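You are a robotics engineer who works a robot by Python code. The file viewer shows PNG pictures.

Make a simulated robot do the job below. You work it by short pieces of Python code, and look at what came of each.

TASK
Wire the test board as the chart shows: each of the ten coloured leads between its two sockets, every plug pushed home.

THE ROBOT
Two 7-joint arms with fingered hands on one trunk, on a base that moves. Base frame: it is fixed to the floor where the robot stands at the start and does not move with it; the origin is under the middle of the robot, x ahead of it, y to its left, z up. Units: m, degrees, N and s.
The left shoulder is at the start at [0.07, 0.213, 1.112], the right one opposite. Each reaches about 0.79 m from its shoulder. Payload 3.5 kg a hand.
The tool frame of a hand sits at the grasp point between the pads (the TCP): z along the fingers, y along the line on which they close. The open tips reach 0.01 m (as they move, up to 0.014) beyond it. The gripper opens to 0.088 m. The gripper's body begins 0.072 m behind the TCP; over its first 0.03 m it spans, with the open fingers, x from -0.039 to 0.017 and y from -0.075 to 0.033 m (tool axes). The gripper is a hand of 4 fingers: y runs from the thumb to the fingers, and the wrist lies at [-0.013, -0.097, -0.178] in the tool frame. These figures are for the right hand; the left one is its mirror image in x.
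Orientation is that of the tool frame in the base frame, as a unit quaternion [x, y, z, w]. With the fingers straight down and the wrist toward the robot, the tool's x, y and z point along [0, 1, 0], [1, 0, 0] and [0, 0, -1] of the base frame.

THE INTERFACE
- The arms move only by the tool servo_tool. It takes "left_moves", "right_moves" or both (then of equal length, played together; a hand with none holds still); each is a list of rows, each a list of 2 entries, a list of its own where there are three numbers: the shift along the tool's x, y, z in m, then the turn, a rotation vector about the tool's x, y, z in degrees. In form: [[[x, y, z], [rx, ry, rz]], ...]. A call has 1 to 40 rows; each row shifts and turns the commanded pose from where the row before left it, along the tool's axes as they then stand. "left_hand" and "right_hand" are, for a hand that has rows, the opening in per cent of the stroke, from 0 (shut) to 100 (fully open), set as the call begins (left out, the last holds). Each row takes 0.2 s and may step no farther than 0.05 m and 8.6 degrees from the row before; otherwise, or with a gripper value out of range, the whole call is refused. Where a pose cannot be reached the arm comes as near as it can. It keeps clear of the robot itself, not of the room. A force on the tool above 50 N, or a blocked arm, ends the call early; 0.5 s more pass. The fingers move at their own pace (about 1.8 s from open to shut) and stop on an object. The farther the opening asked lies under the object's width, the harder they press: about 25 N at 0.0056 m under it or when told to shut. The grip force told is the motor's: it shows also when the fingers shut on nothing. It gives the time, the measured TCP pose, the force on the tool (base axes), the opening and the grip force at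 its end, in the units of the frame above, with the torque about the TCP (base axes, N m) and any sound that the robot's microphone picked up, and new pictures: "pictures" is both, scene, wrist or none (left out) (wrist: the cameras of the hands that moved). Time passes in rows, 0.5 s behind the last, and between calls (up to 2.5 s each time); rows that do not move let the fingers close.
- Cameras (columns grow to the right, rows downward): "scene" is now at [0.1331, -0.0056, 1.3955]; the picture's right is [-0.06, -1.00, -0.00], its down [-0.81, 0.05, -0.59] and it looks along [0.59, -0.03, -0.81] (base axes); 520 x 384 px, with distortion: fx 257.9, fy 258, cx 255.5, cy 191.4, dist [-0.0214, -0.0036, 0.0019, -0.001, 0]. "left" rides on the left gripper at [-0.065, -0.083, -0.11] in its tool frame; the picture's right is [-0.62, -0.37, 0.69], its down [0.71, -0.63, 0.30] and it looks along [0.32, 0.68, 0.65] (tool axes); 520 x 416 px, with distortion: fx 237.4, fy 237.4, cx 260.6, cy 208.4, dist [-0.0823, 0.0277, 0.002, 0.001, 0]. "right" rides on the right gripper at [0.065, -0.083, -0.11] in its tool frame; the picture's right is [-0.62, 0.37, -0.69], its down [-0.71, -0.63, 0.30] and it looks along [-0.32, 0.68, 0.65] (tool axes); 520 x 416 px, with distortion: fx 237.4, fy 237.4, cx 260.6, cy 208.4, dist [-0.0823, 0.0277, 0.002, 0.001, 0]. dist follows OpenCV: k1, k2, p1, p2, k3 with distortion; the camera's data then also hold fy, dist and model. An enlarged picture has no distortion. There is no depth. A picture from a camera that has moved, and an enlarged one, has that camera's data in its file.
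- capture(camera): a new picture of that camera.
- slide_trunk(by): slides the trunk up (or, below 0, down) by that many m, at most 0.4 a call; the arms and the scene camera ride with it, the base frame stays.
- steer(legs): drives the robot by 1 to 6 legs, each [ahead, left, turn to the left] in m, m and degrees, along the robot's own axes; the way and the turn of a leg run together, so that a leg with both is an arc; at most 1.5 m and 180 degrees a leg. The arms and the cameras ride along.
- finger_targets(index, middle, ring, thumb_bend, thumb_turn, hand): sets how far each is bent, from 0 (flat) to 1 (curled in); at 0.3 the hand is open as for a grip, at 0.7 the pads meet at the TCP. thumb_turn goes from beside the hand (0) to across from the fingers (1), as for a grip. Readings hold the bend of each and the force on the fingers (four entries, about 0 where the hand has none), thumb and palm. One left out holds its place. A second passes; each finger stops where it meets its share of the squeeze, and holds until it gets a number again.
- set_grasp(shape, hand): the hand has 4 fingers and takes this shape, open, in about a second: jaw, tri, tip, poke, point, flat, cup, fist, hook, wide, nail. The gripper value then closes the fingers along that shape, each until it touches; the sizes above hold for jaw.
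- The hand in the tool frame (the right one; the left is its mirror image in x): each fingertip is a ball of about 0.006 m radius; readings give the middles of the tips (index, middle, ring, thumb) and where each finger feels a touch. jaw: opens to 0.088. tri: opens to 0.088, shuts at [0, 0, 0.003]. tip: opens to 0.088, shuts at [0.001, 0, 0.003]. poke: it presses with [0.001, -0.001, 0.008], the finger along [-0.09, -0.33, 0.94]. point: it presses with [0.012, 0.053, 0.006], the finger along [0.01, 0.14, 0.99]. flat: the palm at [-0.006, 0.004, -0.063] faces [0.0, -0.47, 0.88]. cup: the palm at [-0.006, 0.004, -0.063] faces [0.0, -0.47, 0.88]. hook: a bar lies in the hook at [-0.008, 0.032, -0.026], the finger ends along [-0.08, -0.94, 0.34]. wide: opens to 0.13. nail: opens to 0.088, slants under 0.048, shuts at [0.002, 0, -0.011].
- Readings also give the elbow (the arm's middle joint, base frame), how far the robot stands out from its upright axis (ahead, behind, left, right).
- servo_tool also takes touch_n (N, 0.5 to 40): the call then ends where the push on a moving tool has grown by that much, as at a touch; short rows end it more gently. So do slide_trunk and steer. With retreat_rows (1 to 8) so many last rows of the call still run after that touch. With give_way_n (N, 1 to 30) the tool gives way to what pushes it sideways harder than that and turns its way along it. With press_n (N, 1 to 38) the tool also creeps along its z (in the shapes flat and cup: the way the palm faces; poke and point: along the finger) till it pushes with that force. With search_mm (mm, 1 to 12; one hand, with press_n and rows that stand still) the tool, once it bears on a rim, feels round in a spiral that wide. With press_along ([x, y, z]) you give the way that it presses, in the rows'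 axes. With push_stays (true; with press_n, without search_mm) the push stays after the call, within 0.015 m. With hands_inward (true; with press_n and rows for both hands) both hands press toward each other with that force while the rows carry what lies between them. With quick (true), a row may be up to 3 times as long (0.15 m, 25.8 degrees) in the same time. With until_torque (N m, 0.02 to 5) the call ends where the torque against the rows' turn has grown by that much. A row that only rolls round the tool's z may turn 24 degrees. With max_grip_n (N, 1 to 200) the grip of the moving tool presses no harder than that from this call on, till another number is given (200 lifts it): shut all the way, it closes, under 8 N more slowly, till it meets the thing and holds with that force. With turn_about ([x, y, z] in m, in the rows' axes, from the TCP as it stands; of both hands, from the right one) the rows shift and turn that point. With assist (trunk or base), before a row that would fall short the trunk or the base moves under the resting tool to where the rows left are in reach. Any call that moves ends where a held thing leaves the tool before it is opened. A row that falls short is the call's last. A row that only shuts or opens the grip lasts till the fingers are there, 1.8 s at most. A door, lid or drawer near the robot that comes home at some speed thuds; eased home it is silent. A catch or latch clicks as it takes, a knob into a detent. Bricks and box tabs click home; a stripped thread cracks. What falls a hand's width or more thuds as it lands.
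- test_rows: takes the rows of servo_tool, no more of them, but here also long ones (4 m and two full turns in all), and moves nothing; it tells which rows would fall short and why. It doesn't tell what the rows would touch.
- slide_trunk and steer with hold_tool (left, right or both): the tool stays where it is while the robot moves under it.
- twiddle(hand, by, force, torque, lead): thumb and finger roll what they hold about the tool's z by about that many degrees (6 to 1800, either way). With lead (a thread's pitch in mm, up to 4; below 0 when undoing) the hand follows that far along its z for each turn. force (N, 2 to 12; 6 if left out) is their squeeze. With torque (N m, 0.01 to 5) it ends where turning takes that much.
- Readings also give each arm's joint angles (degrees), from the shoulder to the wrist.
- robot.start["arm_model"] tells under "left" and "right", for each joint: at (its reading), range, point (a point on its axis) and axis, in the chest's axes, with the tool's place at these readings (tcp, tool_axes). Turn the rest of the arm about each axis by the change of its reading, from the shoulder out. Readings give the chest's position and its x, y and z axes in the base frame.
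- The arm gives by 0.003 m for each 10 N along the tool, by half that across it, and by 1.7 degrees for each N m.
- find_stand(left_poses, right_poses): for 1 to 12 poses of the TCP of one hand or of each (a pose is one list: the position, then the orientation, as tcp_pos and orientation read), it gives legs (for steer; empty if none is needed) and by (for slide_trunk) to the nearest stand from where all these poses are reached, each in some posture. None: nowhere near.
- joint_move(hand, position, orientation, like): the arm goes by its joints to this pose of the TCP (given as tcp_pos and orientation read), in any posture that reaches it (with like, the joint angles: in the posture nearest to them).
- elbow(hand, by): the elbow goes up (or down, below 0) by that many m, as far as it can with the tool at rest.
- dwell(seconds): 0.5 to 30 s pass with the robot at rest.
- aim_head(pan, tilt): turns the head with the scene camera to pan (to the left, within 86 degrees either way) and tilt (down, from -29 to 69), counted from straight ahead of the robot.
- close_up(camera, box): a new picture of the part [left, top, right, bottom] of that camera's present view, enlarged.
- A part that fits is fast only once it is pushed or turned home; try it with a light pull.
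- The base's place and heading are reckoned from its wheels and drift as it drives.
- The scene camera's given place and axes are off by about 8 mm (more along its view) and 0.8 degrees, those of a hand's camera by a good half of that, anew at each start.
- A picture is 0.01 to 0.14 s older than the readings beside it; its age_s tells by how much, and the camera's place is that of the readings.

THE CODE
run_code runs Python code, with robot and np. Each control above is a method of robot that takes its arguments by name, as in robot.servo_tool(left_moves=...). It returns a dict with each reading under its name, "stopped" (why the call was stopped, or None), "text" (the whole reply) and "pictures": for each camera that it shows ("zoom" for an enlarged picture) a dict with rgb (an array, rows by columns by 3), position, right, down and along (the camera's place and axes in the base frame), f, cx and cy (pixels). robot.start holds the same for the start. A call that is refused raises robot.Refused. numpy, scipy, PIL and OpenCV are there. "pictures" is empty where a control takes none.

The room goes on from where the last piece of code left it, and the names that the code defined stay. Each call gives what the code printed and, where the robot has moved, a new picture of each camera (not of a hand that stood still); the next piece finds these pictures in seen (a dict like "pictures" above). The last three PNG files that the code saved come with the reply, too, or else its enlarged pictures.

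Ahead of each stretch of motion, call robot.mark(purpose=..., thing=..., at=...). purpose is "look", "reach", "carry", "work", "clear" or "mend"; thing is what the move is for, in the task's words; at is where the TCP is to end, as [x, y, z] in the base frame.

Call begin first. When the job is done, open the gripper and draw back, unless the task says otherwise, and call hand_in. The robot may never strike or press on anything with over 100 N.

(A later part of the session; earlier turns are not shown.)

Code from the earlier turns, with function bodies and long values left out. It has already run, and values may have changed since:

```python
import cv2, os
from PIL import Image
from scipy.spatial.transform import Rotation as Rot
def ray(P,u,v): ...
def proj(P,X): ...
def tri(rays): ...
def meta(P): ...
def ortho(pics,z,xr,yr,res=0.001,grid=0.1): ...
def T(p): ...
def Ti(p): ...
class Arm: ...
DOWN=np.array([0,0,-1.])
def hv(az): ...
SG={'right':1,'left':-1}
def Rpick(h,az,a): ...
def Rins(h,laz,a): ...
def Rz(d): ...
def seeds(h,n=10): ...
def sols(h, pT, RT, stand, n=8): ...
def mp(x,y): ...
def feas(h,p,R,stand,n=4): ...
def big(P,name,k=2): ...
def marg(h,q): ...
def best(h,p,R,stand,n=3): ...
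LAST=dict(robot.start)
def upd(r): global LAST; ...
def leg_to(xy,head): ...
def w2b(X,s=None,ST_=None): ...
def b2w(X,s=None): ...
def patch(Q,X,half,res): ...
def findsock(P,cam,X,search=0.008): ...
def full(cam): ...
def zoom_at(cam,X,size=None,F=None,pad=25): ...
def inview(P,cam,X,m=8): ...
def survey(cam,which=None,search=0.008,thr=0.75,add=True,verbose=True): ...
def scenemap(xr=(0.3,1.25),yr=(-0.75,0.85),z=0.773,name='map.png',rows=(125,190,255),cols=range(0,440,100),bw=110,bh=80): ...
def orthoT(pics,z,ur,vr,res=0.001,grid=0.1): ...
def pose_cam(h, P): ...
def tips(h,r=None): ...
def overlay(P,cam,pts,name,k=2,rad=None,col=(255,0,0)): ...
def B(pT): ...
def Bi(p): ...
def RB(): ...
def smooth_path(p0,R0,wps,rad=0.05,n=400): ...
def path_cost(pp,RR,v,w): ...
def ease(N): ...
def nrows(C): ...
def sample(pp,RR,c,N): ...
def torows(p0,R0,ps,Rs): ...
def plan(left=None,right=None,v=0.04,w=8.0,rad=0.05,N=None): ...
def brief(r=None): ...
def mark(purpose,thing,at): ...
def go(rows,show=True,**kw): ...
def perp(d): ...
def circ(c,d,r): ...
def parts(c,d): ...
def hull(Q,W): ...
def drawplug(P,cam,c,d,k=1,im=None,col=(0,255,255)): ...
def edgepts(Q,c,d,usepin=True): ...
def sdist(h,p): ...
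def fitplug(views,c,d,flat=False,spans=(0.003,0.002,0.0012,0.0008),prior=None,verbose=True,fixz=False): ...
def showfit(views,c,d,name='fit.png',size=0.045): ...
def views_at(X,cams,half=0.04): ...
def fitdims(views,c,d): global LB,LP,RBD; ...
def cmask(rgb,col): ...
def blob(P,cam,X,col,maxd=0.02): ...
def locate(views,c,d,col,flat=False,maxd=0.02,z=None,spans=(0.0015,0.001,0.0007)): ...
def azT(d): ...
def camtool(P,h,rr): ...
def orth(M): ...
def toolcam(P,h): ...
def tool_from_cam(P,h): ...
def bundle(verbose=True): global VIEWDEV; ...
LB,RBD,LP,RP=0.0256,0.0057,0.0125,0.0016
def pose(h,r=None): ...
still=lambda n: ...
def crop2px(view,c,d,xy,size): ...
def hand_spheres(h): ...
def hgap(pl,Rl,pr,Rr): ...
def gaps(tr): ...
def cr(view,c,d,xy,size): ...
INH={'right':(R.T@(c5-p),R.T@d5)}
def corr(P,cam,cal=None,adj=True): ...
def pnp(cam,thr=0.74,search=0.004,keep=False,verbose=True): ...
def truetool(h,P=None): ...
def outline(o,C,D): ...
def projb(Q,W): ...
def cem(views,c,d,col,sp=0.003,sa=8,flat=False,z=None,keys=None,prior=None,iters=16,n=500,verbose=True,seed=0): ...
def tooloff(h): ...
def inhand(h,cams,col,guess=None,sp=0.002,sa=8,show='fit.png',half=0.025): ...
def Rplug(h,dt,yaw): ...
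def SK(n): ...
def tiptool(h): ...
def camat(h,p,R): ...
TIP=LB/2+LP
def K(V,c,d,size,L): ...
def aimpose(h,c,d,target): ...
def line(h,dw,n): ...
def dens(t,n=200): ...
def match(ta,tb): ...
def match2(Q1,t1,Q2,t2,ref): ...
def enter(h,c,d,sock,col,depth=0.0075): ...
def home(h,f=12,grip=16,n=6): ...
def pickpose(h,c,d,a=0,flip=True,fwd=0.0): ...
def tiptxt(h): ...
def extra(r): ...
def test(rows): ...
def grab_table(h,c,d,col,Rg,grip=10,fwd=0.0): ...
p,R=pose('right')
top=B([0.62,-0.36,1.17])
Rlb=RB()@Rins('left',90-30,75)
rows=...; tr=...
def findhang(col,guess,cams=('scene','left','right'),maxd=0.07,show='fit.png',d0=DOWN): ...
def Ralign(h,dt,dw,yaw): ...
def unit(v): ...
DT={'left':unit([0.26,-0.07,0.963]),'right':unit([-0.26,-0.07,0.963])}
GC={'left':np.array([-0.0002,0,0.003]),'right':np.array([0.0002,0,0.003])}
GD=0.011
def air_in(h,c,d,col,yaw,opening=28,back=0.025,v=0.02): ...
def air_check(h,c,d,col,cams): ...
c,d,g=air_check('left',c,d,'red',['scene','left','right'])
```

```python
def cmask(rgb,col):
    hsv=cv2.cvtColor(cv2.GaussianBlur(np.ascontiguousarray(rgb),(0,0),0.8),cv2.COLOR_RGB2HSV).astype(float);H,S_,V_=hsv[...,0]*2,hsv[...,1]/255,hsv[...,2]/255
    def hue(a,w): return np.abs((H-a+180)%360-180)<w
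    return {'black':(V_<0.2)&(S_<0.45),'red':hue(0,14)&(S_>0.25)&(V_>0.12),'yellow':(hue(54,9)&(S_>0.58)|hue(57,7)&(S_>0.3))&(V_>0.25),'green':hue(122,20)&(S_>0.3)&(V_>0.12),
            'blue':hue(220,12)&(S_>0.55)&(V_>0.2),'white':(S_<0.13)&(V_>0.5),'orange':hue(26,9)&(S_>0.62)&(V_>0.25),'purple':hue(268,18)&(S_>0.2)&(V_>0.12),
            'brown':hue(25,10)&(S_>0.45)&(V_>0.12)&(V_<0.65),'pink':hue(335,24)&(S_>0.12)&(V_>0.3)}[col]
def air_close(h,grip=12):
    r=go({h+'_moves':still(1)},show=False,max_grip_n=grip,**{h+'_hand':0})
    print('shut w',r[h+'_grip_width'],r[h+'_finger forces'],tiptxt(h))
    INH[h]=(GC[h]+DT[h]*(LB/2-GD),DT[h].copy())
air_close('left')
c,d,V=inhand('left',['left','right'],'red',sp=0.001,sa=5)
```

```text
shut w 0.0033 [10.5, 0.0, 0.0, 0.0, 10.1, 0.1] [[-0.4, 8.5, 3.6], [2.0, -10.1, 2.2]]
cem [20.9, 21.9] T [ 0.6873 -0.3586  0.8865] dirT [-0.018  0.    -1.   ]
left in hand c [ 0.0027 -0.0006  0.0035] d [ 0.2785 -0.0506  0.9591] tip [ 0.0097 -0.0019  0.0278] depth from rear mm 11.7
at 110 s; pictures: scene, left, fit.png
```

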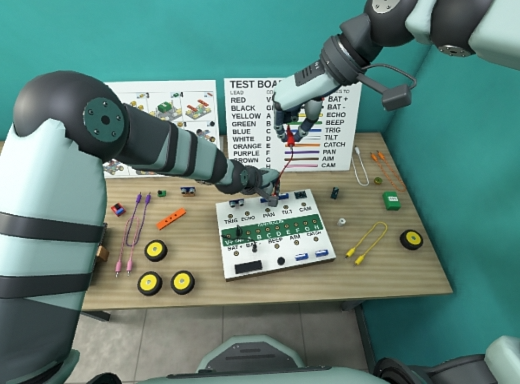

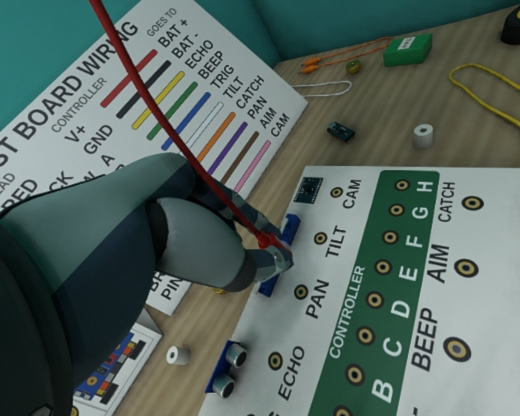

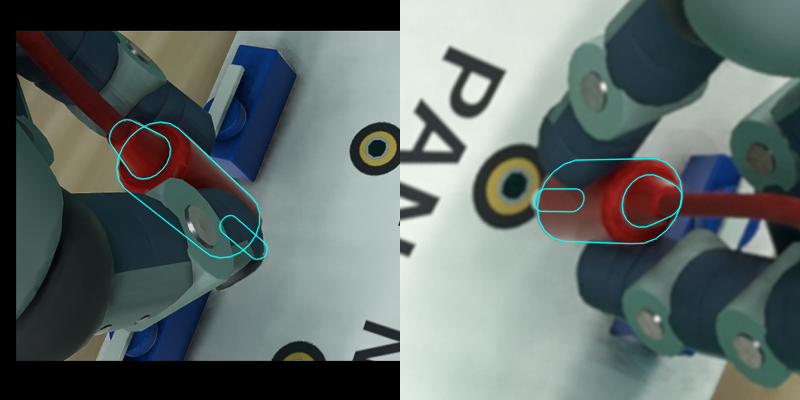

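```python
pl,Rl=pose('left');pr,Rr_=pose('right')
rows,tr=plan(right=[(B([0.595,-0.43,1.09]),Rr_),(B([0.595,-0.385,0.995]),Rr_)],left=[(B([0.675,-0.265,0.98]),Rl),(B([0.655,-0.27,1.125]),Rl)],v=0.03)
print(np.round(gaps(tr),3),[round(float(np.linalg.norm(a-b)),3) for a,b in zip(tr['left'][0],tr['right'][0])]);assert test(rows) and gaps(tr).min()>0.02
mark('carry','red lead',tr['left'][0][-1])
r=go(rows);print(tiptxt('left'))
Rr2=RB()@Rins('right',-90+30,75);sb=B([0.665,-0.40,0.915])
rows,tr=plan(right=[(B([0.60,-0.42,0.99]),pose('right')[1]),(sb,Rr2)],v=0.03)
rows['right_moves']=still(2)+rows['right_moves'];assert test(rows)
mark('reach','red lead',sb)
r=go(rows,right_hand=30);print(tiptxt('left'))
```

```text
[0.092 0.091 0.085 0.082 0.088 0.1   0.112 0.116 0.1   0.089 0.089 0.094 0.096] [0.281, 0.266, 0.244, 0.224, 0.21, 0.198, 0.183, 0.167, 0.156, 0.158, 0.169, 0.18, 0.184]
TEST: every row is in reach
left T [ 0.6533 -0.269   1.1251] F [0.0, -0.7, -1.2] w 0.0038 gf 5.4 q [160.7, 10.0, 23.6, 111.7, -6.6, -18.0, -5.7] elb [ 0.37 -0.03  1.43]
right T [ 0.5951 -0.3857  0.9938] F [0.4, 0.5, 1.0] w 0.006 gf 9.9 q [146.5, 23.6, 15.9, 118.6, -9.8, -28.4, -81.8] elb [ 0.42 -0.61  1.38]
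[[-0.4, 8.5, 3.6], [-1.5, -11.2, 2.3]]
TEST: every row is in reach
left T [ 0.6537 -0.2688  1.1251] F [0.3, 1.3, 0.4] w 0.0041 gf 5.0 q [160.8, 10.0, 23.6, 111.7, -6.6, -18.1, -5.8] elb [ 0.37 -0.03  1.43]
right T [ 0.6658 -0.3993  0.9155] F [0.5, 0.6, -0.3] w 0.0248 gf 0.1 q [130.2, 28.5, 19.4, 114.7, -2.0, 2.1, -39.3] elb [ 0.47 -0.63  1.31]
[[-0.4, 8.5, 3.6], [-1.2, -11.0, 2.7]]
at 118 s; pictures: scene, right, left
```

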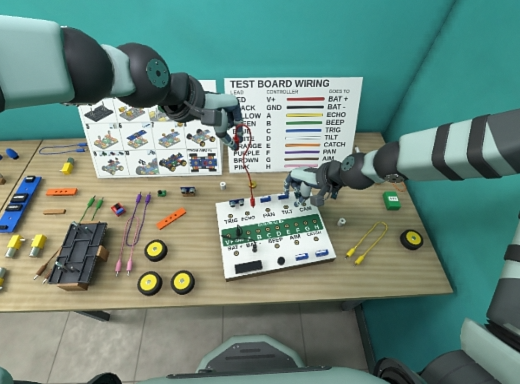

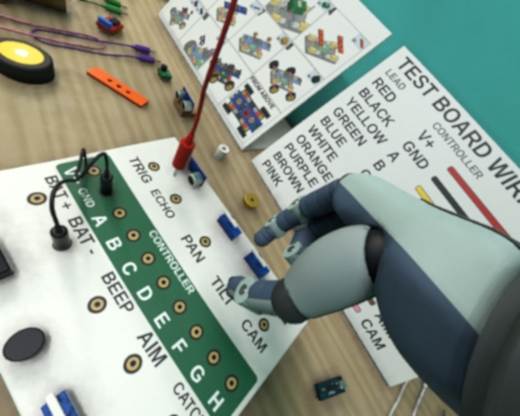

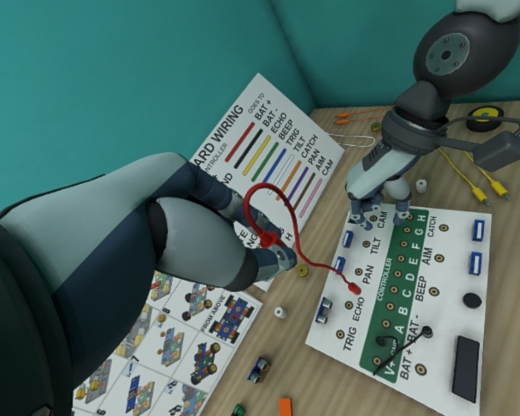

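```python
_,_,V=inhand('left',['scene','left'],'red',sp=0.001,sa=4,show='fit2.png')
c,d,V=findhang('red',B([0.665,-0.29,0.885]))
```

```text
cem [27.2, 19.7] T [ 0.6529 -0.268   1.1193] dirT [-0.105  0.054 -0.993]
left in hand c [ 0.0012 -0.0021  0.0034] d [ 0.2783 -0.1537  0.9481] tip [ 0.0083 -0.006   0.0274] depth from rear mm 11.9
blob [ 0.6617 -0.3054  0.8985] miss [0.1 0.1 0.1]
cem [33.6, 28.6, 37.0] T [ 0.6619 -0.3056  0.897 ] dirT [-0.102 -0.084 -0.991]
at 119 s; pictures: fit2.png, fit.png
```

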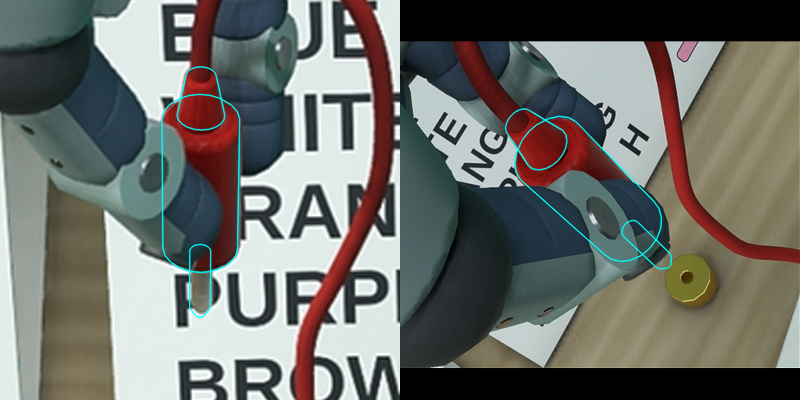

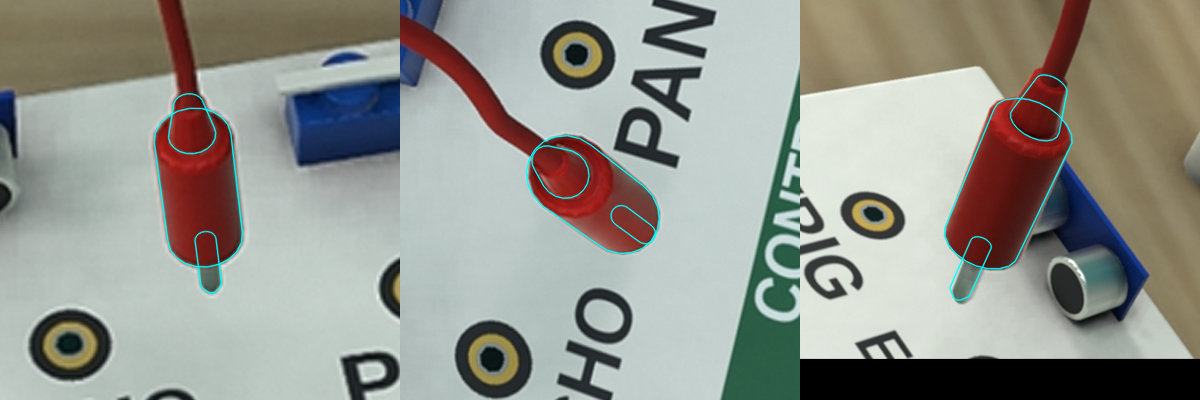

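```python
DT={'left':unit([0.26,-0.12,0.958]),'right':unit([-0.26,-0.12,0.958])};GD=0.0095
def air_check(h,c,d,col,cams):
    for cam in cams:
        if cam!='scene': pnp(cam,verbose=False)
    c0,d0=c.copy(),d.copy()
    prior=lambda C,D:(np.linalg.norm(C-c0,axis=1)/0.0015)**2+(np.linalg.norm(D-d0,axis=1)/0.03)**2
    V=views_at(c,cams,half=0.025);c,d=cem(V,c,d,col,sp=0.0015,sa=2,prior=prior);showfit(V,c,d,size=0.03)
    p,R=truetool(h);g=R.T@(c-d*(LB/2-GD)-p);dt=R.T@d
    print('moved mm',np.round((c-c0)*1000,1),'grip point in tool mm',np.round(g*1000,1),'d',dt,'tips',tiptxt(h));return c,d,g
Rg=air_in('right',c,d,'red',30)
c,d,g=air_check('right',c,d,'red',['left','right'])
```

```text
rows 8 gap 0.086
TEST: every row is in reach
cem [28.8, 27.4] T [ 0.6606 -0.3068  0.8972] dirT [-0.12  -0.079 -0.99 ]
moved mm [-1.  -1.5  0.2] grip point in tool mm [ 0.  -1.3  1.5] d [-0.2468 -0.1314  0.9601] tips [[0.1, 18.3, 3.3], [-0.4, -19.0, 3.1]]
at 121 s; pictures: scene, right, fit.png
```

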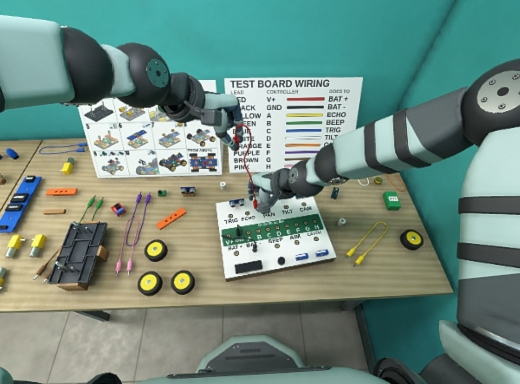

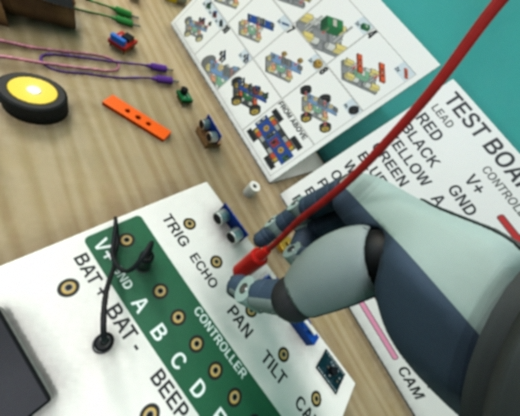

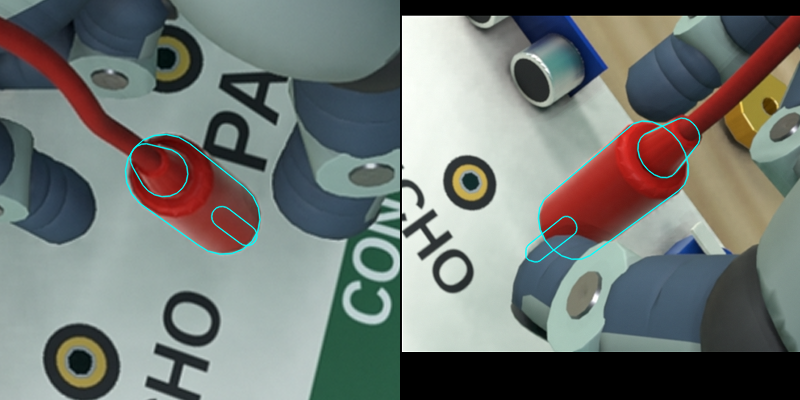

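```python
air_close('right')
def to_socket(h,sock,yaw,hgt=0.006):
    Ri=Rplug(h,INH[h][1],yaw);return SK(sock)+[0,0,hgt]-Ri@tiptool(h),Ri
def wait_pose(h,sock,du=0.08,dv=0.125,z=0.865,yaw=45):
    s=-SG[h];pT=Bi(SK(sock))+[du,s*dv,0];pT[2]=z
    return B(pT),(Rplug(h,INH[h][1],-s*yaw) if h in INH else RB()@Rins(h,s*(90-yaw),78))
pre,Ri=to_socket('right','BAT+',20)
wa,Rw=wait_pose('left','BAT+')
print('socket in left cam',proj(camat('left',wa,Rw),SK('BAT+')))
rows,tr=plan(right=[(B([0.60,-0.27,0.905]),Ri),(pre+[0,0,0.04],Ri),(pre,Ri)],left=[(B([0.655,-0.16,1.03]),None),(wa,Rw)],v=0.03,rad=0.04)
print(np.round(gaps(tr),3),[round(float(np.linalg.norm(a-b)),3) for a,b in zip(tr['left'][0],tr['right'][0])]);assert test(rows) and gaps(tr).min()>0.02
mark('carry','red lead',pre)
r=go(rows)
c,d,V=inhand('right',['left','right'],'red',sp=0.001,sa=4)
print('tip - socket (bench mm)',RB().T@(c+d*TIP-SK('BAT+'))*1000)
```

```text
shut w 0.0014 [12.5, 0.1, 0.1, 0.1, 12.2, 0.1] [[0.4, 8.2, 3.9], [0.2, -10.0, 1.8]]
socket in left cam [441.7499 158.4954]
[0.089 0.091 0.097 0.104 0.106 0.106 0.107 0.105 0.105 0.103 0.103 0.104 0.105 0.106] [0.222, 0.215, 0.203, 0.191, 0.182, 0.176, 0.17, 0.163, 0.157, 0.154, 0.152, 0.152, 0.152, 0.152]
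TEST: every row is in reach
left T [ 0.6498 -0.1289  0.8642] F [-0.3, 0.8, -0.4] w 0.0032 gf 5.2 q [120.5, 30.5, 4.2, 108.2, -29.8, -5.1, -60.9] elb [0.48 0.08 1.26]
right T [ 0.5725 -0.2551  0.835 ] F [0.5, 0.2, 0.1] w 0.0009 gf 12.4 q [113.3, -2.1, 32.9, 125.4, 11.6, 51.1, -4.2] elb [ 0.53 -0.47  1.26]
cem [30.2, 21.4] T [ 0.5717 -0.2544  0.8288] dirT [ 0.022  0.053 -0.998]
right in hand c [-0.0006 -0.0021  0.0045] d [-0.2124 -0.0801  0.9739] tip [-0.006  -0.0041  0.0292] depth from rear mm 12.1
tip - socket (bench mm) [0.08   0.3894 7.0307]
at 126 s; pictures: scene, right, left, fit.png
```

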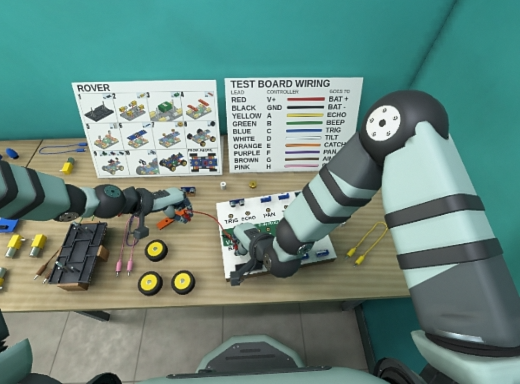

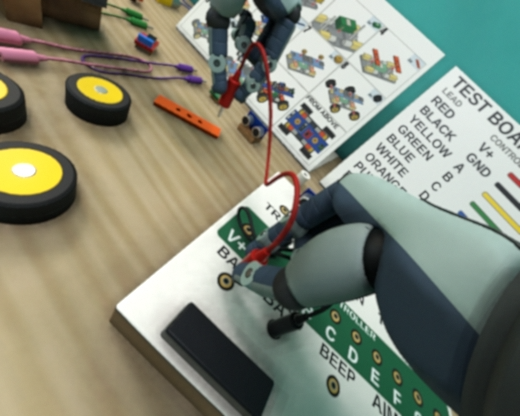

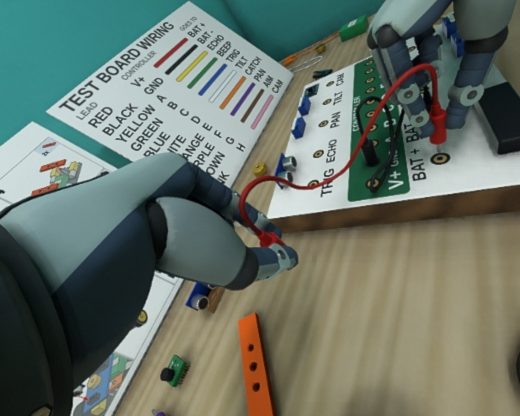

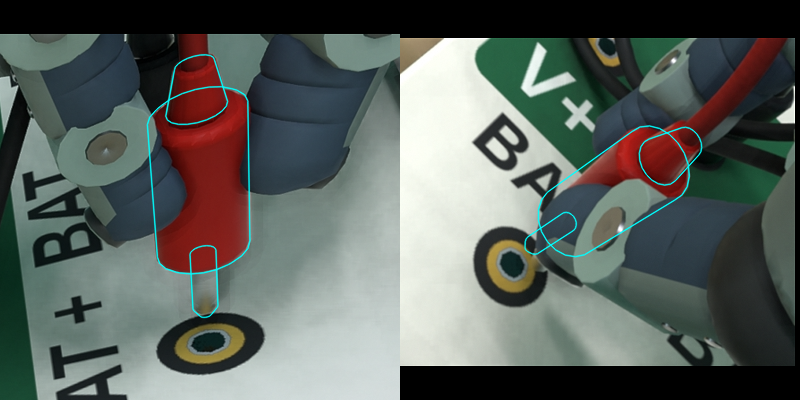

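```python
def showfit(views,c,d,name='fit.png',size=0.045,off=0.003,raw=False,thin=True):
    out=[];out2=[]
    for cam,P in views:
        Q=corr(P,cam);u,v=proj(Q,c+d*off);r=size*Q['f']/((c-Q['position'])@Q['along']);k=400/(2*r)
        Mx=np.array([[k,0,200-k*u],[0,k,200-k*v]]);im=cv2.warpAffine(np.ascontiguousarray(P['rgb']),Mx,(400,400),flags=cv2.INTER_CUBIC)
        if im.mean()<70: im=(255*(im/255.)**0.7).astype(np.uint8)
        out2.append(im.copy());ov=im.copy()
        for W in parts(c,d): cv2.polylines(ov,[np.round((hull(Q,W)*k+Mx[:,2])*16).astype(np.int32)],True,(0,255,255),1,cv2.LINE_AA,4)
        out.append(cv2.addWeighted(ov,0.7,im,0.3,0))
    Image.fromarray(np.vstack([np.hstack(out2),np.hstack(out)]) if raw else np.hstack(out)).save(name)
showfit(V,c,d,size=0.014,off=0.018,raw=True)
```

```text
at 126 s; pictures: fit.png
```

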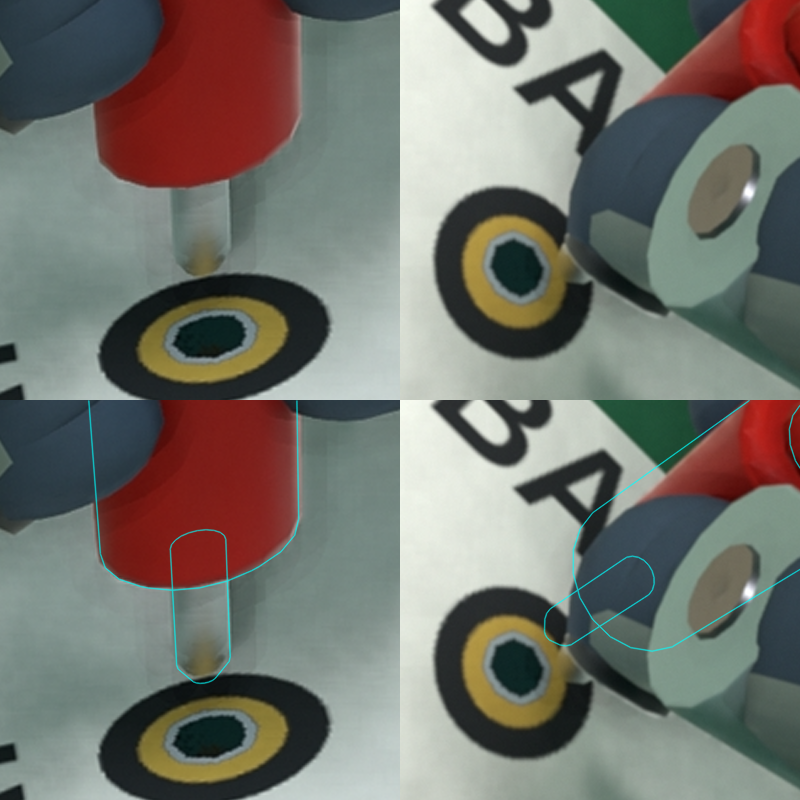

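```python
def occluders(h):
    p,R=truetool(h);ft=np.array(LAST[h+'_fingertips']);S=[]
    for i,r0,r1,dv in((0,0.0058,0.008,[0,0.55,-0.83]),(3,0.0072,0.0085,[0,-0.6,-0.8])):
        for s in np.arange(0,0.04,0.004): S.append((p+R@(ft[i]+np.array(dv)*s),r0+(r1-r0)*min(1,s/0.012)))
    S.append((p+R@(ft[3]+[0,-0.003,0.004]),0.0055))
    return S
def cem(views,c,d,col,sp=0.003,sa=8,flat=False,z=None,keys=None,prior=None,iters=16,n=500,verbose=True,seed=0,occ=None,pinw=1.0):
    rg=np.random.default_rng(seed);Qs=[corr(P,cam) for cam,P in views];c=np.array(c,float);d=np.array(d,float)/np.linalg.norm(d)
    ims=[np.dstack([np.sqrt(P['rgb'].astype(np.float32)+4),cmask(P['rgb'],col).astype(np.float32)]) for _,P in views]
    a,b=perp(d);mu=np.zeros(5);Cv=np.diag([sp**2]*3+[np.radians(sa)**2]*2)
    def poses(X):
        C=c+X[:,:3];D=d+X[:,3:4]*a+X[:,4:5]*b
        if flat: D[:,2]=0
        if z is not None: C[:,2]=z
        return C,D/np.linalg.norm(D,axis=1,keepdims=True)
    def visib(mu):
        C,D=poses(mu[None]);out=[]
        for Q in Qs:
            P=outline(Q['position'],C,D)[0][0];v=P-Q['position'];L=np.linalg.norm(v,axis=1);v/=L[:,None];w=np.ones(len(P))
            for s,r in (occ or []):
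                t=v@(s-Q['position']);e=np.linalg.norm(np.cross(v,s-Q['position']),axis=1);w[(e<r)&(t<L+0.002)]=0
            out.append(w)
        return out
    def score(X,dl,bl,vis):
        C,D=poses(X);tot=np.zeros(len(X));each=[]
        for Q,im,vw in zip(Qs,bl,vis):
            P,N,Wt,ids=outline(Q['position'],C,D);dd=np.where(ids==1,min(dl,0.001),dl)[None,:,None]
            ui,uo=projb(Q,P-N*dd),projb(Q,P+N*dd)
            I=cv2.remap(im,ui[...,0],ui[...,1],cv2.INTER_LINEAR,borderMode=cv2.BORDER_REPLICATE);O=cv2.remap(im,uo[...,0],uo[...,1],cv2.INTER_LINEAR,borderMode=cv2.BORDER_REPLICATE)
            df=(I-O)[...,:3];m=df.mean(-1,keepdims=True);g=np.sqrt(m[...,0]**2+3*((df-m)**2).sum(-1));Im,Om=I[...,3],O[...,3]
            e=np.where(ids==1,pinw*0.7*g/(g+0.7)*vw,(0.1+0.5*Im)*g/(g+2.0)*vw+0.6*Im*(1-Om)*vw-0.4*Om)
            s=(e*Wt).sum(1);each.append(s);tot+=s
        if keys:
            for i,s,uv in keys:
                Q=Qs[i];W=C+D*s;mm=Q['f']/((c-Q['position'])@Q['along']);tot-=1.5*(np.linalg.norm(projb(Q,W)-uv,axis=1)/mm/0.0005)**2
        if prior is not None: tot-=prior(C,D)
        return tot,each
    for k,dl in enumerate(np.geomspace(0.002,0.0004,iters)):
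        bl=[cv2.GaussianBlur(im,(0,0),max(0.7,0.55*dl*Q['f']/((c-Q['position'])@Q['along']))) for im,Q in zip(ims,Qs)];vis=visib(mu)
        X=rg.multivariate_normal(mu,Cv,n);X[0]=mu;s,_=score(X,dl,bl,vis);el=X[np.argsort(-s)[:n//10]]
        Cv=0.35*Cv+0.65*((el-mu).T@(el-mu)/len(el))+np.diag([1e-9]*3+[1e-6]*2);mu=el.mean(0)
    s,each=score(mu[None],dl,bl,vis);C,D=poses(mu[None])
    if verbose: print('cem',[round(float(e[0]),1) for e in each],'T',np.round(Bi(C[0]),4),'dirT',np.round(RB().T@D[0],3))
    return C[0],D[0]
def inhand(h,cams,col,guess=None,sp=0.0012,sa=4,show='fit.png',half=0.025,keys=None,V=None,size=0.022,off=0.008):
    if V is None:
        for cam in cams:
            if cam!='scene': pnp(cam,verbose=False)
    p,R=truetool(h);ct,dt=guess if guess is not None else INH[h]
    c,d=p+R@ct,R@dt;d0=d.copy()
    if V is None: V=views_at(c+d*0.005,cams,half=half)
    ft=np.array(LAST[h+'_fingertips']);mid=p+R@((ft[0]+ft[3])/2)
    def prior(C,D):
        e=mid-C;e=e-D*(e*D).sum(1,keepdims=True);return (np.linalg.norm(e,axis=1)/0.0015)**2+(np.linalg.norm(D-d0,axis=1)/0.1)**2
    c,d=cem(V,c,d,col,sp=sp,sa=sa,prior=prior,occ=occluders(h),keys=keys)
    if show: showfit(V,c,d,show,size=size,off=off)
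    INH[h]=(R.T@(c-p),R.T@d);print(h,'in hand c',INH[h][0],'d',INH[h][1],'tip',R.T@(c+d*TIP-p),'depth from rear mm',round(float((mid-(c-d*LB/2))@d)*1000,1))
    return c,d,V
rs=[]
for i,xy in((0,(203,274)),(1,(163,274))):
    Q=corr(V[i][1],V[i][0]);u,v=proj(Q,c+d*0.018);k=400/(2*0.014*Q['f']/((c-Q['position'])@Q['along']));rs.append(ray(Q,u+(xy[0]-200)/k,v+(xy[1]-200)/k))
tipm,e=tri(rs);print('by hand',RB().T@(tipm-SK('BAT+'))*1000,e)
c,d,V=inhand('right',['left','right'],'red',guess=(GC['right']+DT['right']*(LB/2-GD),DT['right']),V=V)
print('tip - socket (bench mm)',RB().T@(c+d*TIP-SK('BAT+'))*1000)
```

```text
by hand [ 0.2896 -2.6972  4.3047] [np.float64(6.024712369800434e-06), np.float64(6.024712369888822e-06)]
cem [25.8, 11.5] T [ 0.5717 -0.2548  0.8285] dirT [ 0.026  0.006 -1.   ]
right in hand c [-0.0011 -0.0023  0.0048] d [-0.2571 -0.0916  0.962 ] tip [-0.0076 -0.0046  0.0291] depth from rear mm 11.7
tip - socket (bench mm) [ 0.2268 -1.2362  6.6241]
at 126 s; pictures: fit.png
```

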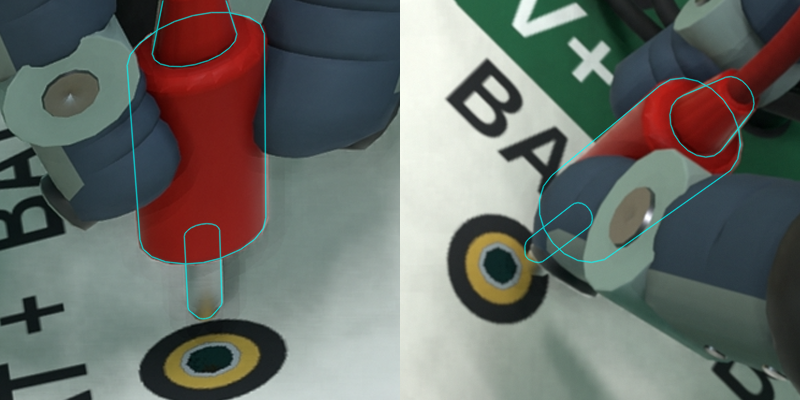

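```python
keys=[(i,TIP,proj(corr(V[i][1],V[i][0]),tipm)) for i in(0,1)]
c,d,V=inhand('right',['left','right'],'red',V=V,keys=keys,show='fit2.png')
print('tip - socket (bench mm)',RB().T@(c+d*TIP-SK('BAT+'))*1000)
sunk,pg=enter('right',c,d,'BAT+','red')
if sunk>0.005: ok=home('right',f=13,grip=18,n=6);print(ok)
cc=SK('BAT+')+[0,0,LB/2];V=views_at(cc,['left','right'],half=0.025);showfit(V,cc,DOWN,size=0.03)
```

```text
cem [23.5, 10.5] T [ 0.5718 -0.2551  0.8279] dirT [ 0.018 -0.015 -1.   ]
right in hand c [-0.0015 -0.0024  0.0053] d [-0.2728 -0.1061  0.9562] tip [-0.0084 -0.0051  0.0295] depth from rear mm 11.0
tip - socket (bench mm) [ 0.061  -2.0323  6.0377]
rows 8 tip depth mm 6.4 F [-0.2, 0.3, 2.7]
pressed mm [-3.9  3.5 -7.9] F [-6.1, 5.2, 6.9] [[0.0014, -0.0017, 0.0021], [-0.0068, -0.0018, -0.0504], [-0.0223, -0.0025, -0.0562], [0.0011, -0.0063, 0.0025]]
False
at 130 s; pictures: scene, right, fit2.png, fit.png
```

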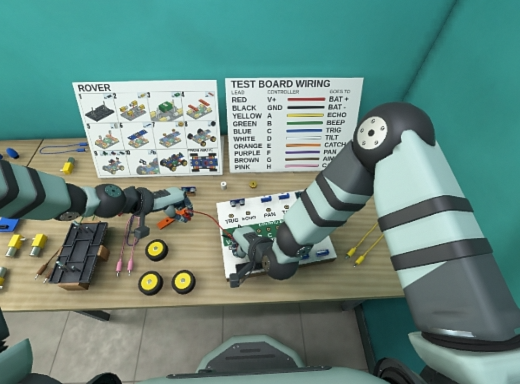

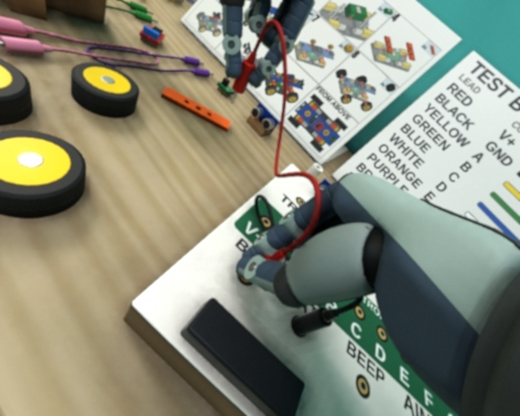

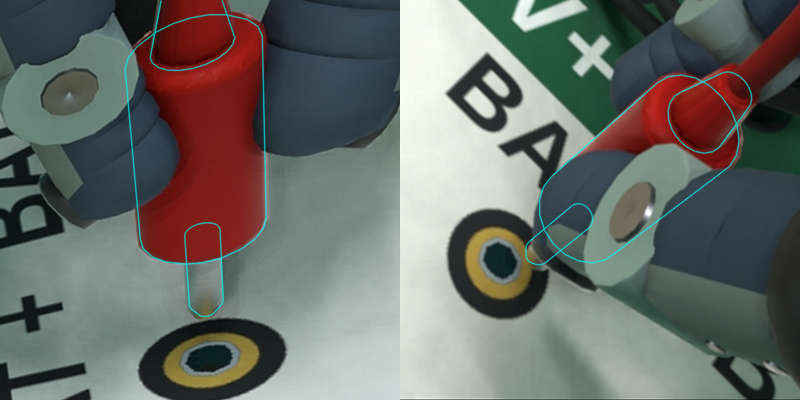

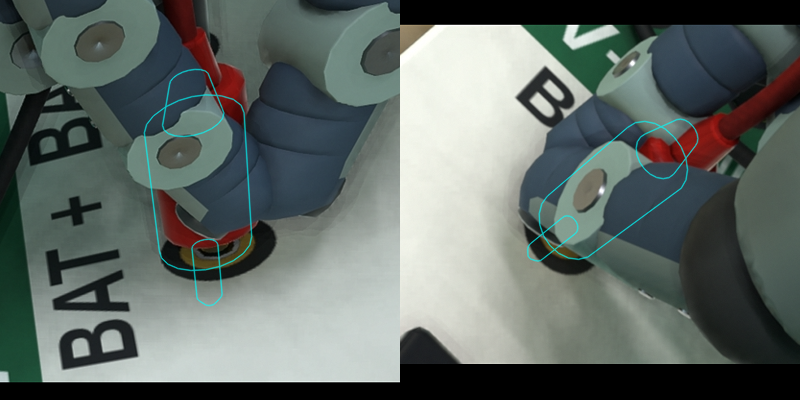

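```python
p0,R=pose('right')
mark('mend','red lead',p0+[0,0,0.012])
r=go({'right_moves':still(1)+line('right',[0,0,0.018],4)},right_hand=22)
print(tiptxt('right'))
for cam in SG: pnp(cam,verbose=False)
cc=SK('BAT+')+[0,0,LB/2+0.005];V=views_at(cc,['left','right'],half=0.025);cc,dd=cem(V,cc,DOWN,'red',sp=0.0015,sa=3,occ=occluders('right'));showfit(V,cc,dd,size=0.03)
print('centre - socket',RB().T@(cc-SK('BAT+'))*1000)
```

```text
left T [ 0.6503 -0.1291  0.8646] F [0.7, -0.2, -0.2] w 0.003 gf 5.7 q [120.6, 30.5, 4.2, 108.1, -29.7, -5.2, -60.8] elb [0.48 0.07 1.27]
right T [ 0.5716 -0.2547  0.83  ] F [-0.5, 0.4, 0.6] w 0.021 gf 0.0 q [112.4, -1.5, 31.8, 124.6, 8.5, 50.4, -6.2] elb [ 0.53 -0.47  1.25]
[[0.2, 16.0, 3.0], [0.2, -16.7, 1.4]]
cem [33.5, 22.0] T [ 0.5724 -0.2534  0.8141] dirT [-0.011  0.026 -1.   ]
centre - socket [ 0.2565  0.0877 17.558 ]
at 132 s; pictures: scene, right, fit.png
```

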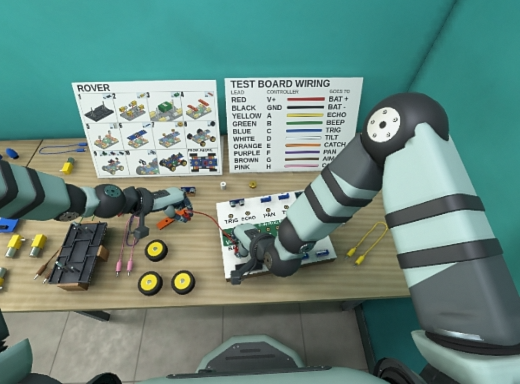

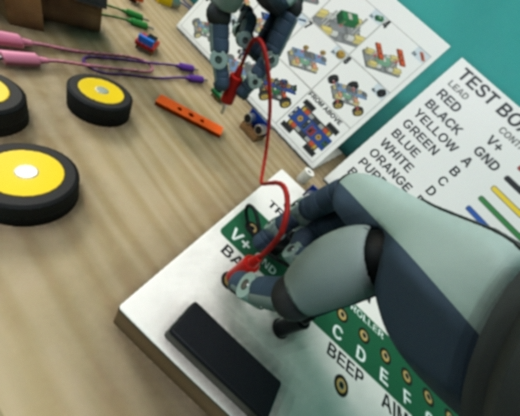

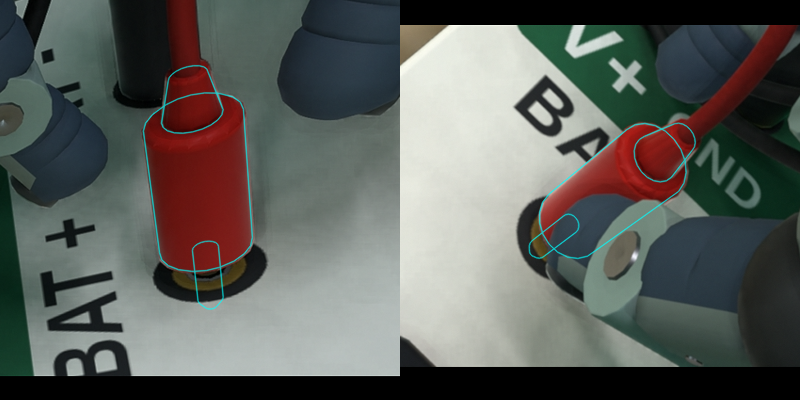

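```python
def shoulder_pose(h,sock,short,R=None):
    R=pose(h)[1] if R is None else R
    return SK(sock)+[0,0,short+LB+0.0062]-R@np.array([0.0002*SG[h],-0.0006,0.003])-tooloff(h),R
tg,Rg=shoulder_pose('right','BAT+',0.0048)
rows,tr=plan(right=[(tg,Rg)],v=0.005)
mark('work','red lead',tg+[0,0,-0.006])
r=go(rows,show=False);p,R=truetool('right');print('pinch - socket',RB().T@(p+R@[0,0,0.003]-SK('BAT+'))*1000)
r=go({'right_moves':still(1)},show=False,right_hand=0,max_grip_n=8);print(r['right_grip_width'],r['right_contact_force'],tiptxt('right'))
V=views_at(cc,['left','right'],half=0.025);showfit(V,cc,dd,size=0.03)
```

```text
pinch - socket [ 0.024   0.8218 36.6406]
0.0 [-0.7, 0.4, 0.0] [[1.7, 6.7, 4.6], [0.3, -7.1, 2.8]]
at 134 s; pictures: scene, right, fit.png
```

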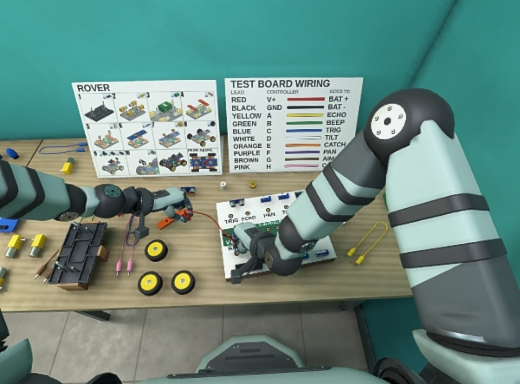

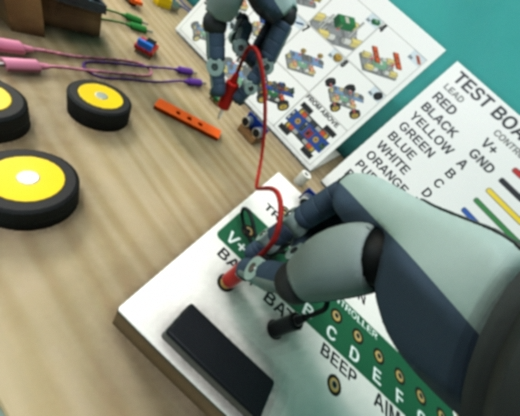

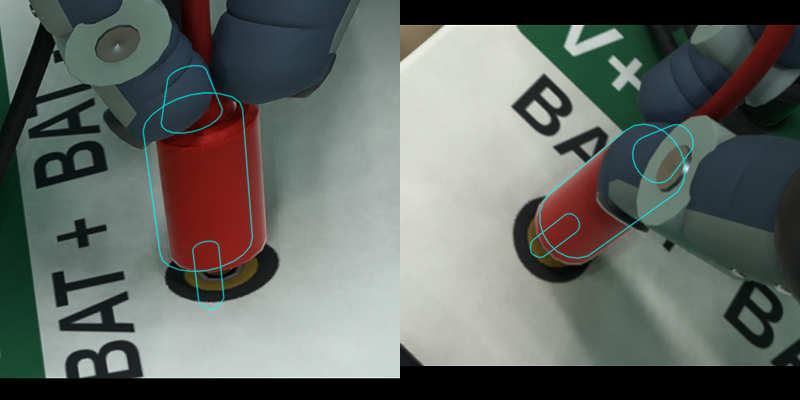

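```python
p0,R=pose('right')
r=go({'right_moves':[[[-0.0014,0,0],[0,0,0]]]+still(7)},press_n=13,press_along=[float(x) for x in R.T@DOWN],max_grip_n=12)
print('moved',(pose('right')[0]-p0)*1000,tiptxt('right'),r['right_finger forces'])
for cam in SG: pnp(cam,verbose=False)
cc=SK('BAT+')+[0,0,LB/2];V=views_at(cc,['left','right'],half=0.025);showfit(V,cc,DOWN,size=0.03)
```

```text
left T [ 0.6507 -0.1291  0.8649] F [-0.1, 0.0, -0.1] w 0.003 gf 5.7 q [120.3, 30.4, 4.3, 107.8, -29.7, -5.2, -60.6] elb [0.48 0.08 1.26]
right T [ 0.5702 -0.2524  0.8312] F [-6.2, 4.5, 12.7] w 0.0 gf 12.1 q [112.1, -1.2, 31.3, 124.5, 6.8, 50.5, -7.3] elb [ 0.53 -0.47  1.25]
moved [-1.9  0.5 -5.7] [[3.3, 0.8, 1.9], [1.8, -3.7, 2.4]] [0.1, 0.0, 0.0, 0.1, 0.0, 0.0]
at 136 s; pictures: scene, right, fit.png
```

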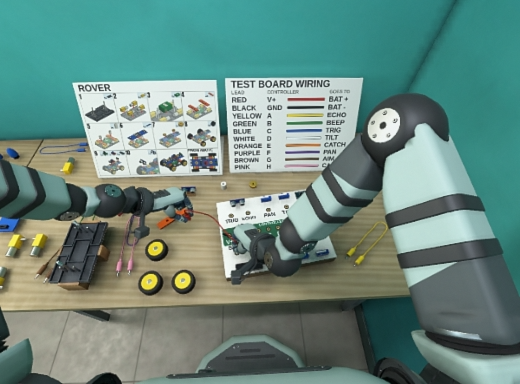

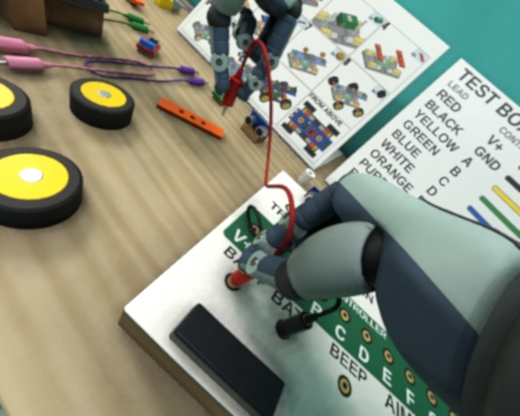

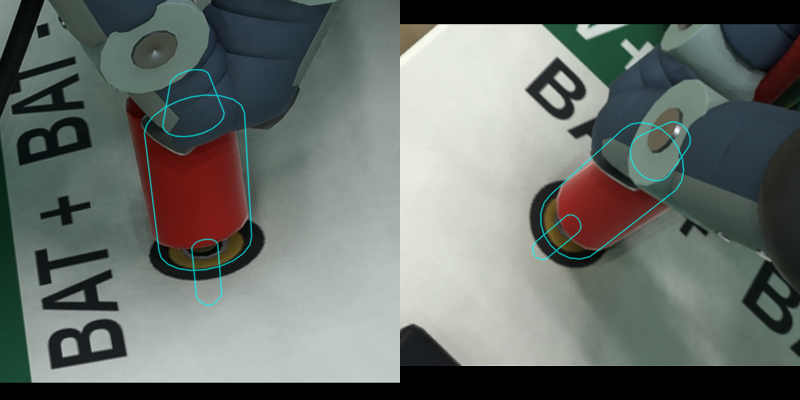

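```python
p0,R=pose('right')
mark('mend','red lead',p0+[0,0,0.015])
r=go({'right_moves':line('right',[0,0,0.008],2)+line('right',RB()@np.array([0.001,-0.005,0.012]),2)},right_hand=22)
r=upd(robot.set_grasp(shape='tri',hand='right'))
for cam in SG: pnp(cam,verbose=False)
cc=SK('BAT+')+[0,0,LB/2+0.005];V=views_at(cc,['left','right'],half=0.025);cc,dd=cem(V,cc,DOWN,'red',sp=0.0015,sa=3,occ=occluders('right'));showfit(V,cc,dd,size=0.03)
print('centre - socket',RB().T@(cc-SK('BAT+'))*1000)
```

```text
left T [ 0.6506 -0.1291  0.8647] F [0.0, -0.3, 0.3] w 0.003 gf 5.5 q [120.6, 30.5, 4.2, 108.1, -29.8, -5.2, -60.8] elb [0.48 0.08 1.27]
right T [ 0.5741 -0.2618  0.8464] F [0.4, 0.5, -0.9] w 0.0201 gf 0.1 q [115.6, 0.2, 31.9, 127.0, 8.6, 49.2, -6.0] elb [ 0.52 -0.48  1.27]
cem [34.3, 31.3] T [ 0.5723 -0.2536  0.8142] dirT [-0.018  0.014 -1.   ]
centre - socket [ 0.104  -0.1796 17.6952]
at 138 s; pictures: scene, right, fit.png
```

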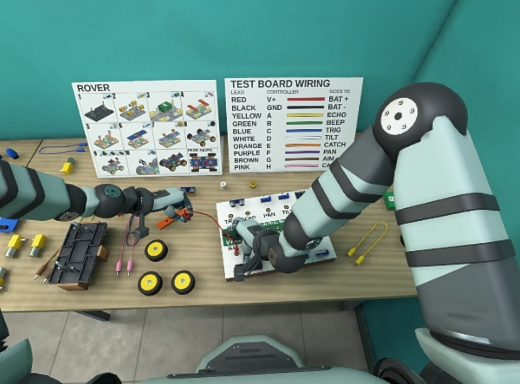

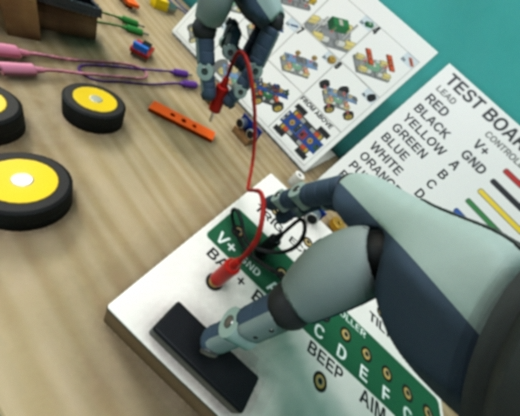

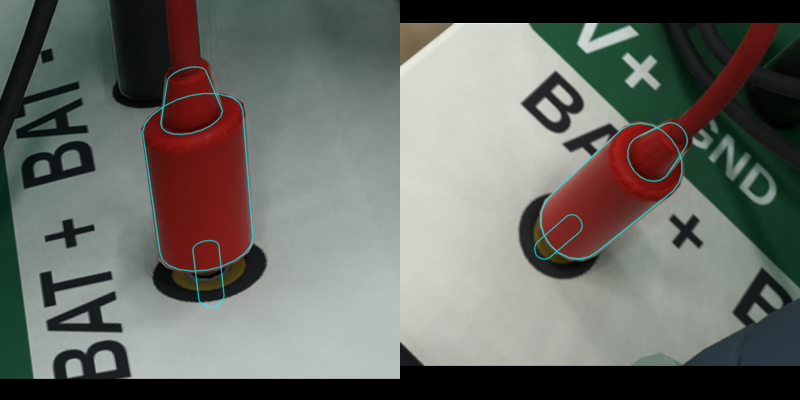

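```python
DC={'left':unit([0.05,-0.10,0.99]),'right':unit([-0.05,-0.10,0.99])}
def cage_pose(h,sock,short,yaw,up=0.007):
    R=Rplug(h,DC[h],yaw)
    return SK(sock)+[0,0,short+LB+up]-R@np.array([0,0.0008,0.003])-tooloff(h),R
tg,Rg=cage_pose('right','BAT+',0.0049,20)
rows,tr=plan(right=[(tg+[0,0,0.006],Rg),(tg,Rg)],v=0.006,w=4,rad=0.004)
mark('work','red lead',tg+[0,0,-0.008])
r=go(rows,show=False,right_hand=14,max_grip_n=200)
r=go({'right_moves':still(1)},show=False,right_hand=1.5);print(r['right_grip_width'],r['right_finger_force'],r['right_contact_force'],r['right_fingertips'])
for cam in SG: pnp(cam,verbose=False)
p,R=truetool('right');print('socket axis in tool',R.T@(SK('BAT+')+[0,0,0.0049+LB+0.007]-p)*1000)
V=views_at(cc,['left','right'],half=0.025);showfit(V,cc,dd,size=0.03)
```

```text
0.0 25.3 [-1.1, -0.1, 0.9] [[0.0073, 0.0006, 0.0027], [-0.0085, -0.001, 0.0026], [-0.0211, -0.0062, -0.0479], [-0.0003, -0.0048, 0.0011]]
socket axis in tool [0.8237 1.8493 2.2605]
at 142 s; pictures: scene, right, fit.png
```

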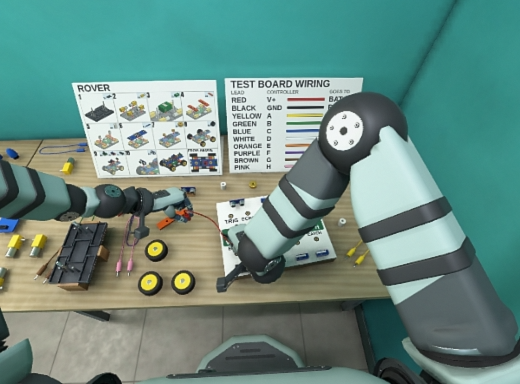

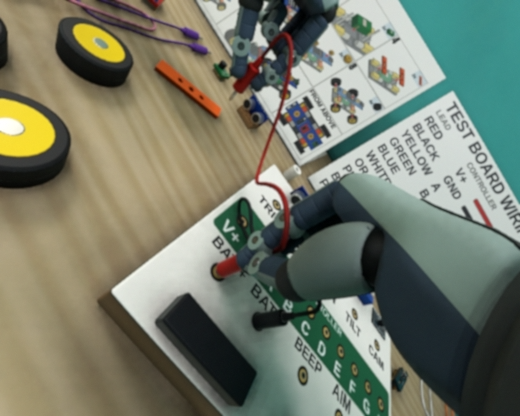

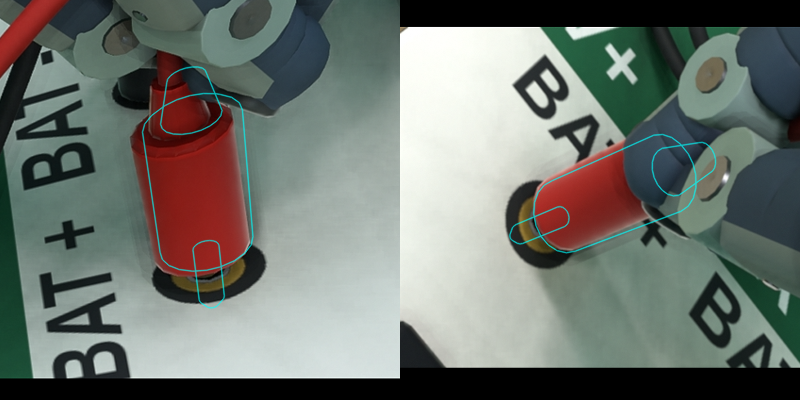

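```python
R=pose('right')[1]
tg=SK('BAT+')+[0,0,0.0049+LB-0.007]-R@np.array([0,0.001,0.003])-tooloff('right')
rows,tr=plan(right=[(tg,R)],v=0.006)
rows['right_moves']=still(2)+rows['right_moves']
mark('mend','red lead',tg)
r=go(rows,show=False,right_hand=20)
p0=pose('right')[0]
r=go({'right_moves':still(6)},show=False,right_hand=0,max_grip_n=16,give_way_n=1.2)
print('moved',(pose('right')[0]-p0)*1000,r['right_grip_width'],r['right_finger_force'],r['right_contact_force'],r['right_fingertips'],r['right_finger forces'])
for cam in SG: pnp(cam,verbose=False)
V=views_at(cc,['left','right'],half=0.025);showfit(V,cc,DOWN,size=0.03)
```

```text
moved [ 0.  -0.2 -0.1] 0.002 11.2 [-0.3, 0.1, -0.1] [[0.0063, 0.0052, 0.0024], [-0.0076, 0.0081, 0.0042], [-0.0212, -0.0055, -0.0523], [0.0, -0.0098, 0.0036]] [6.6, 8.9, 0.0, 0.1, 10.7, 0.1]
at 146 s; pictures: scene, right, fit.png
```

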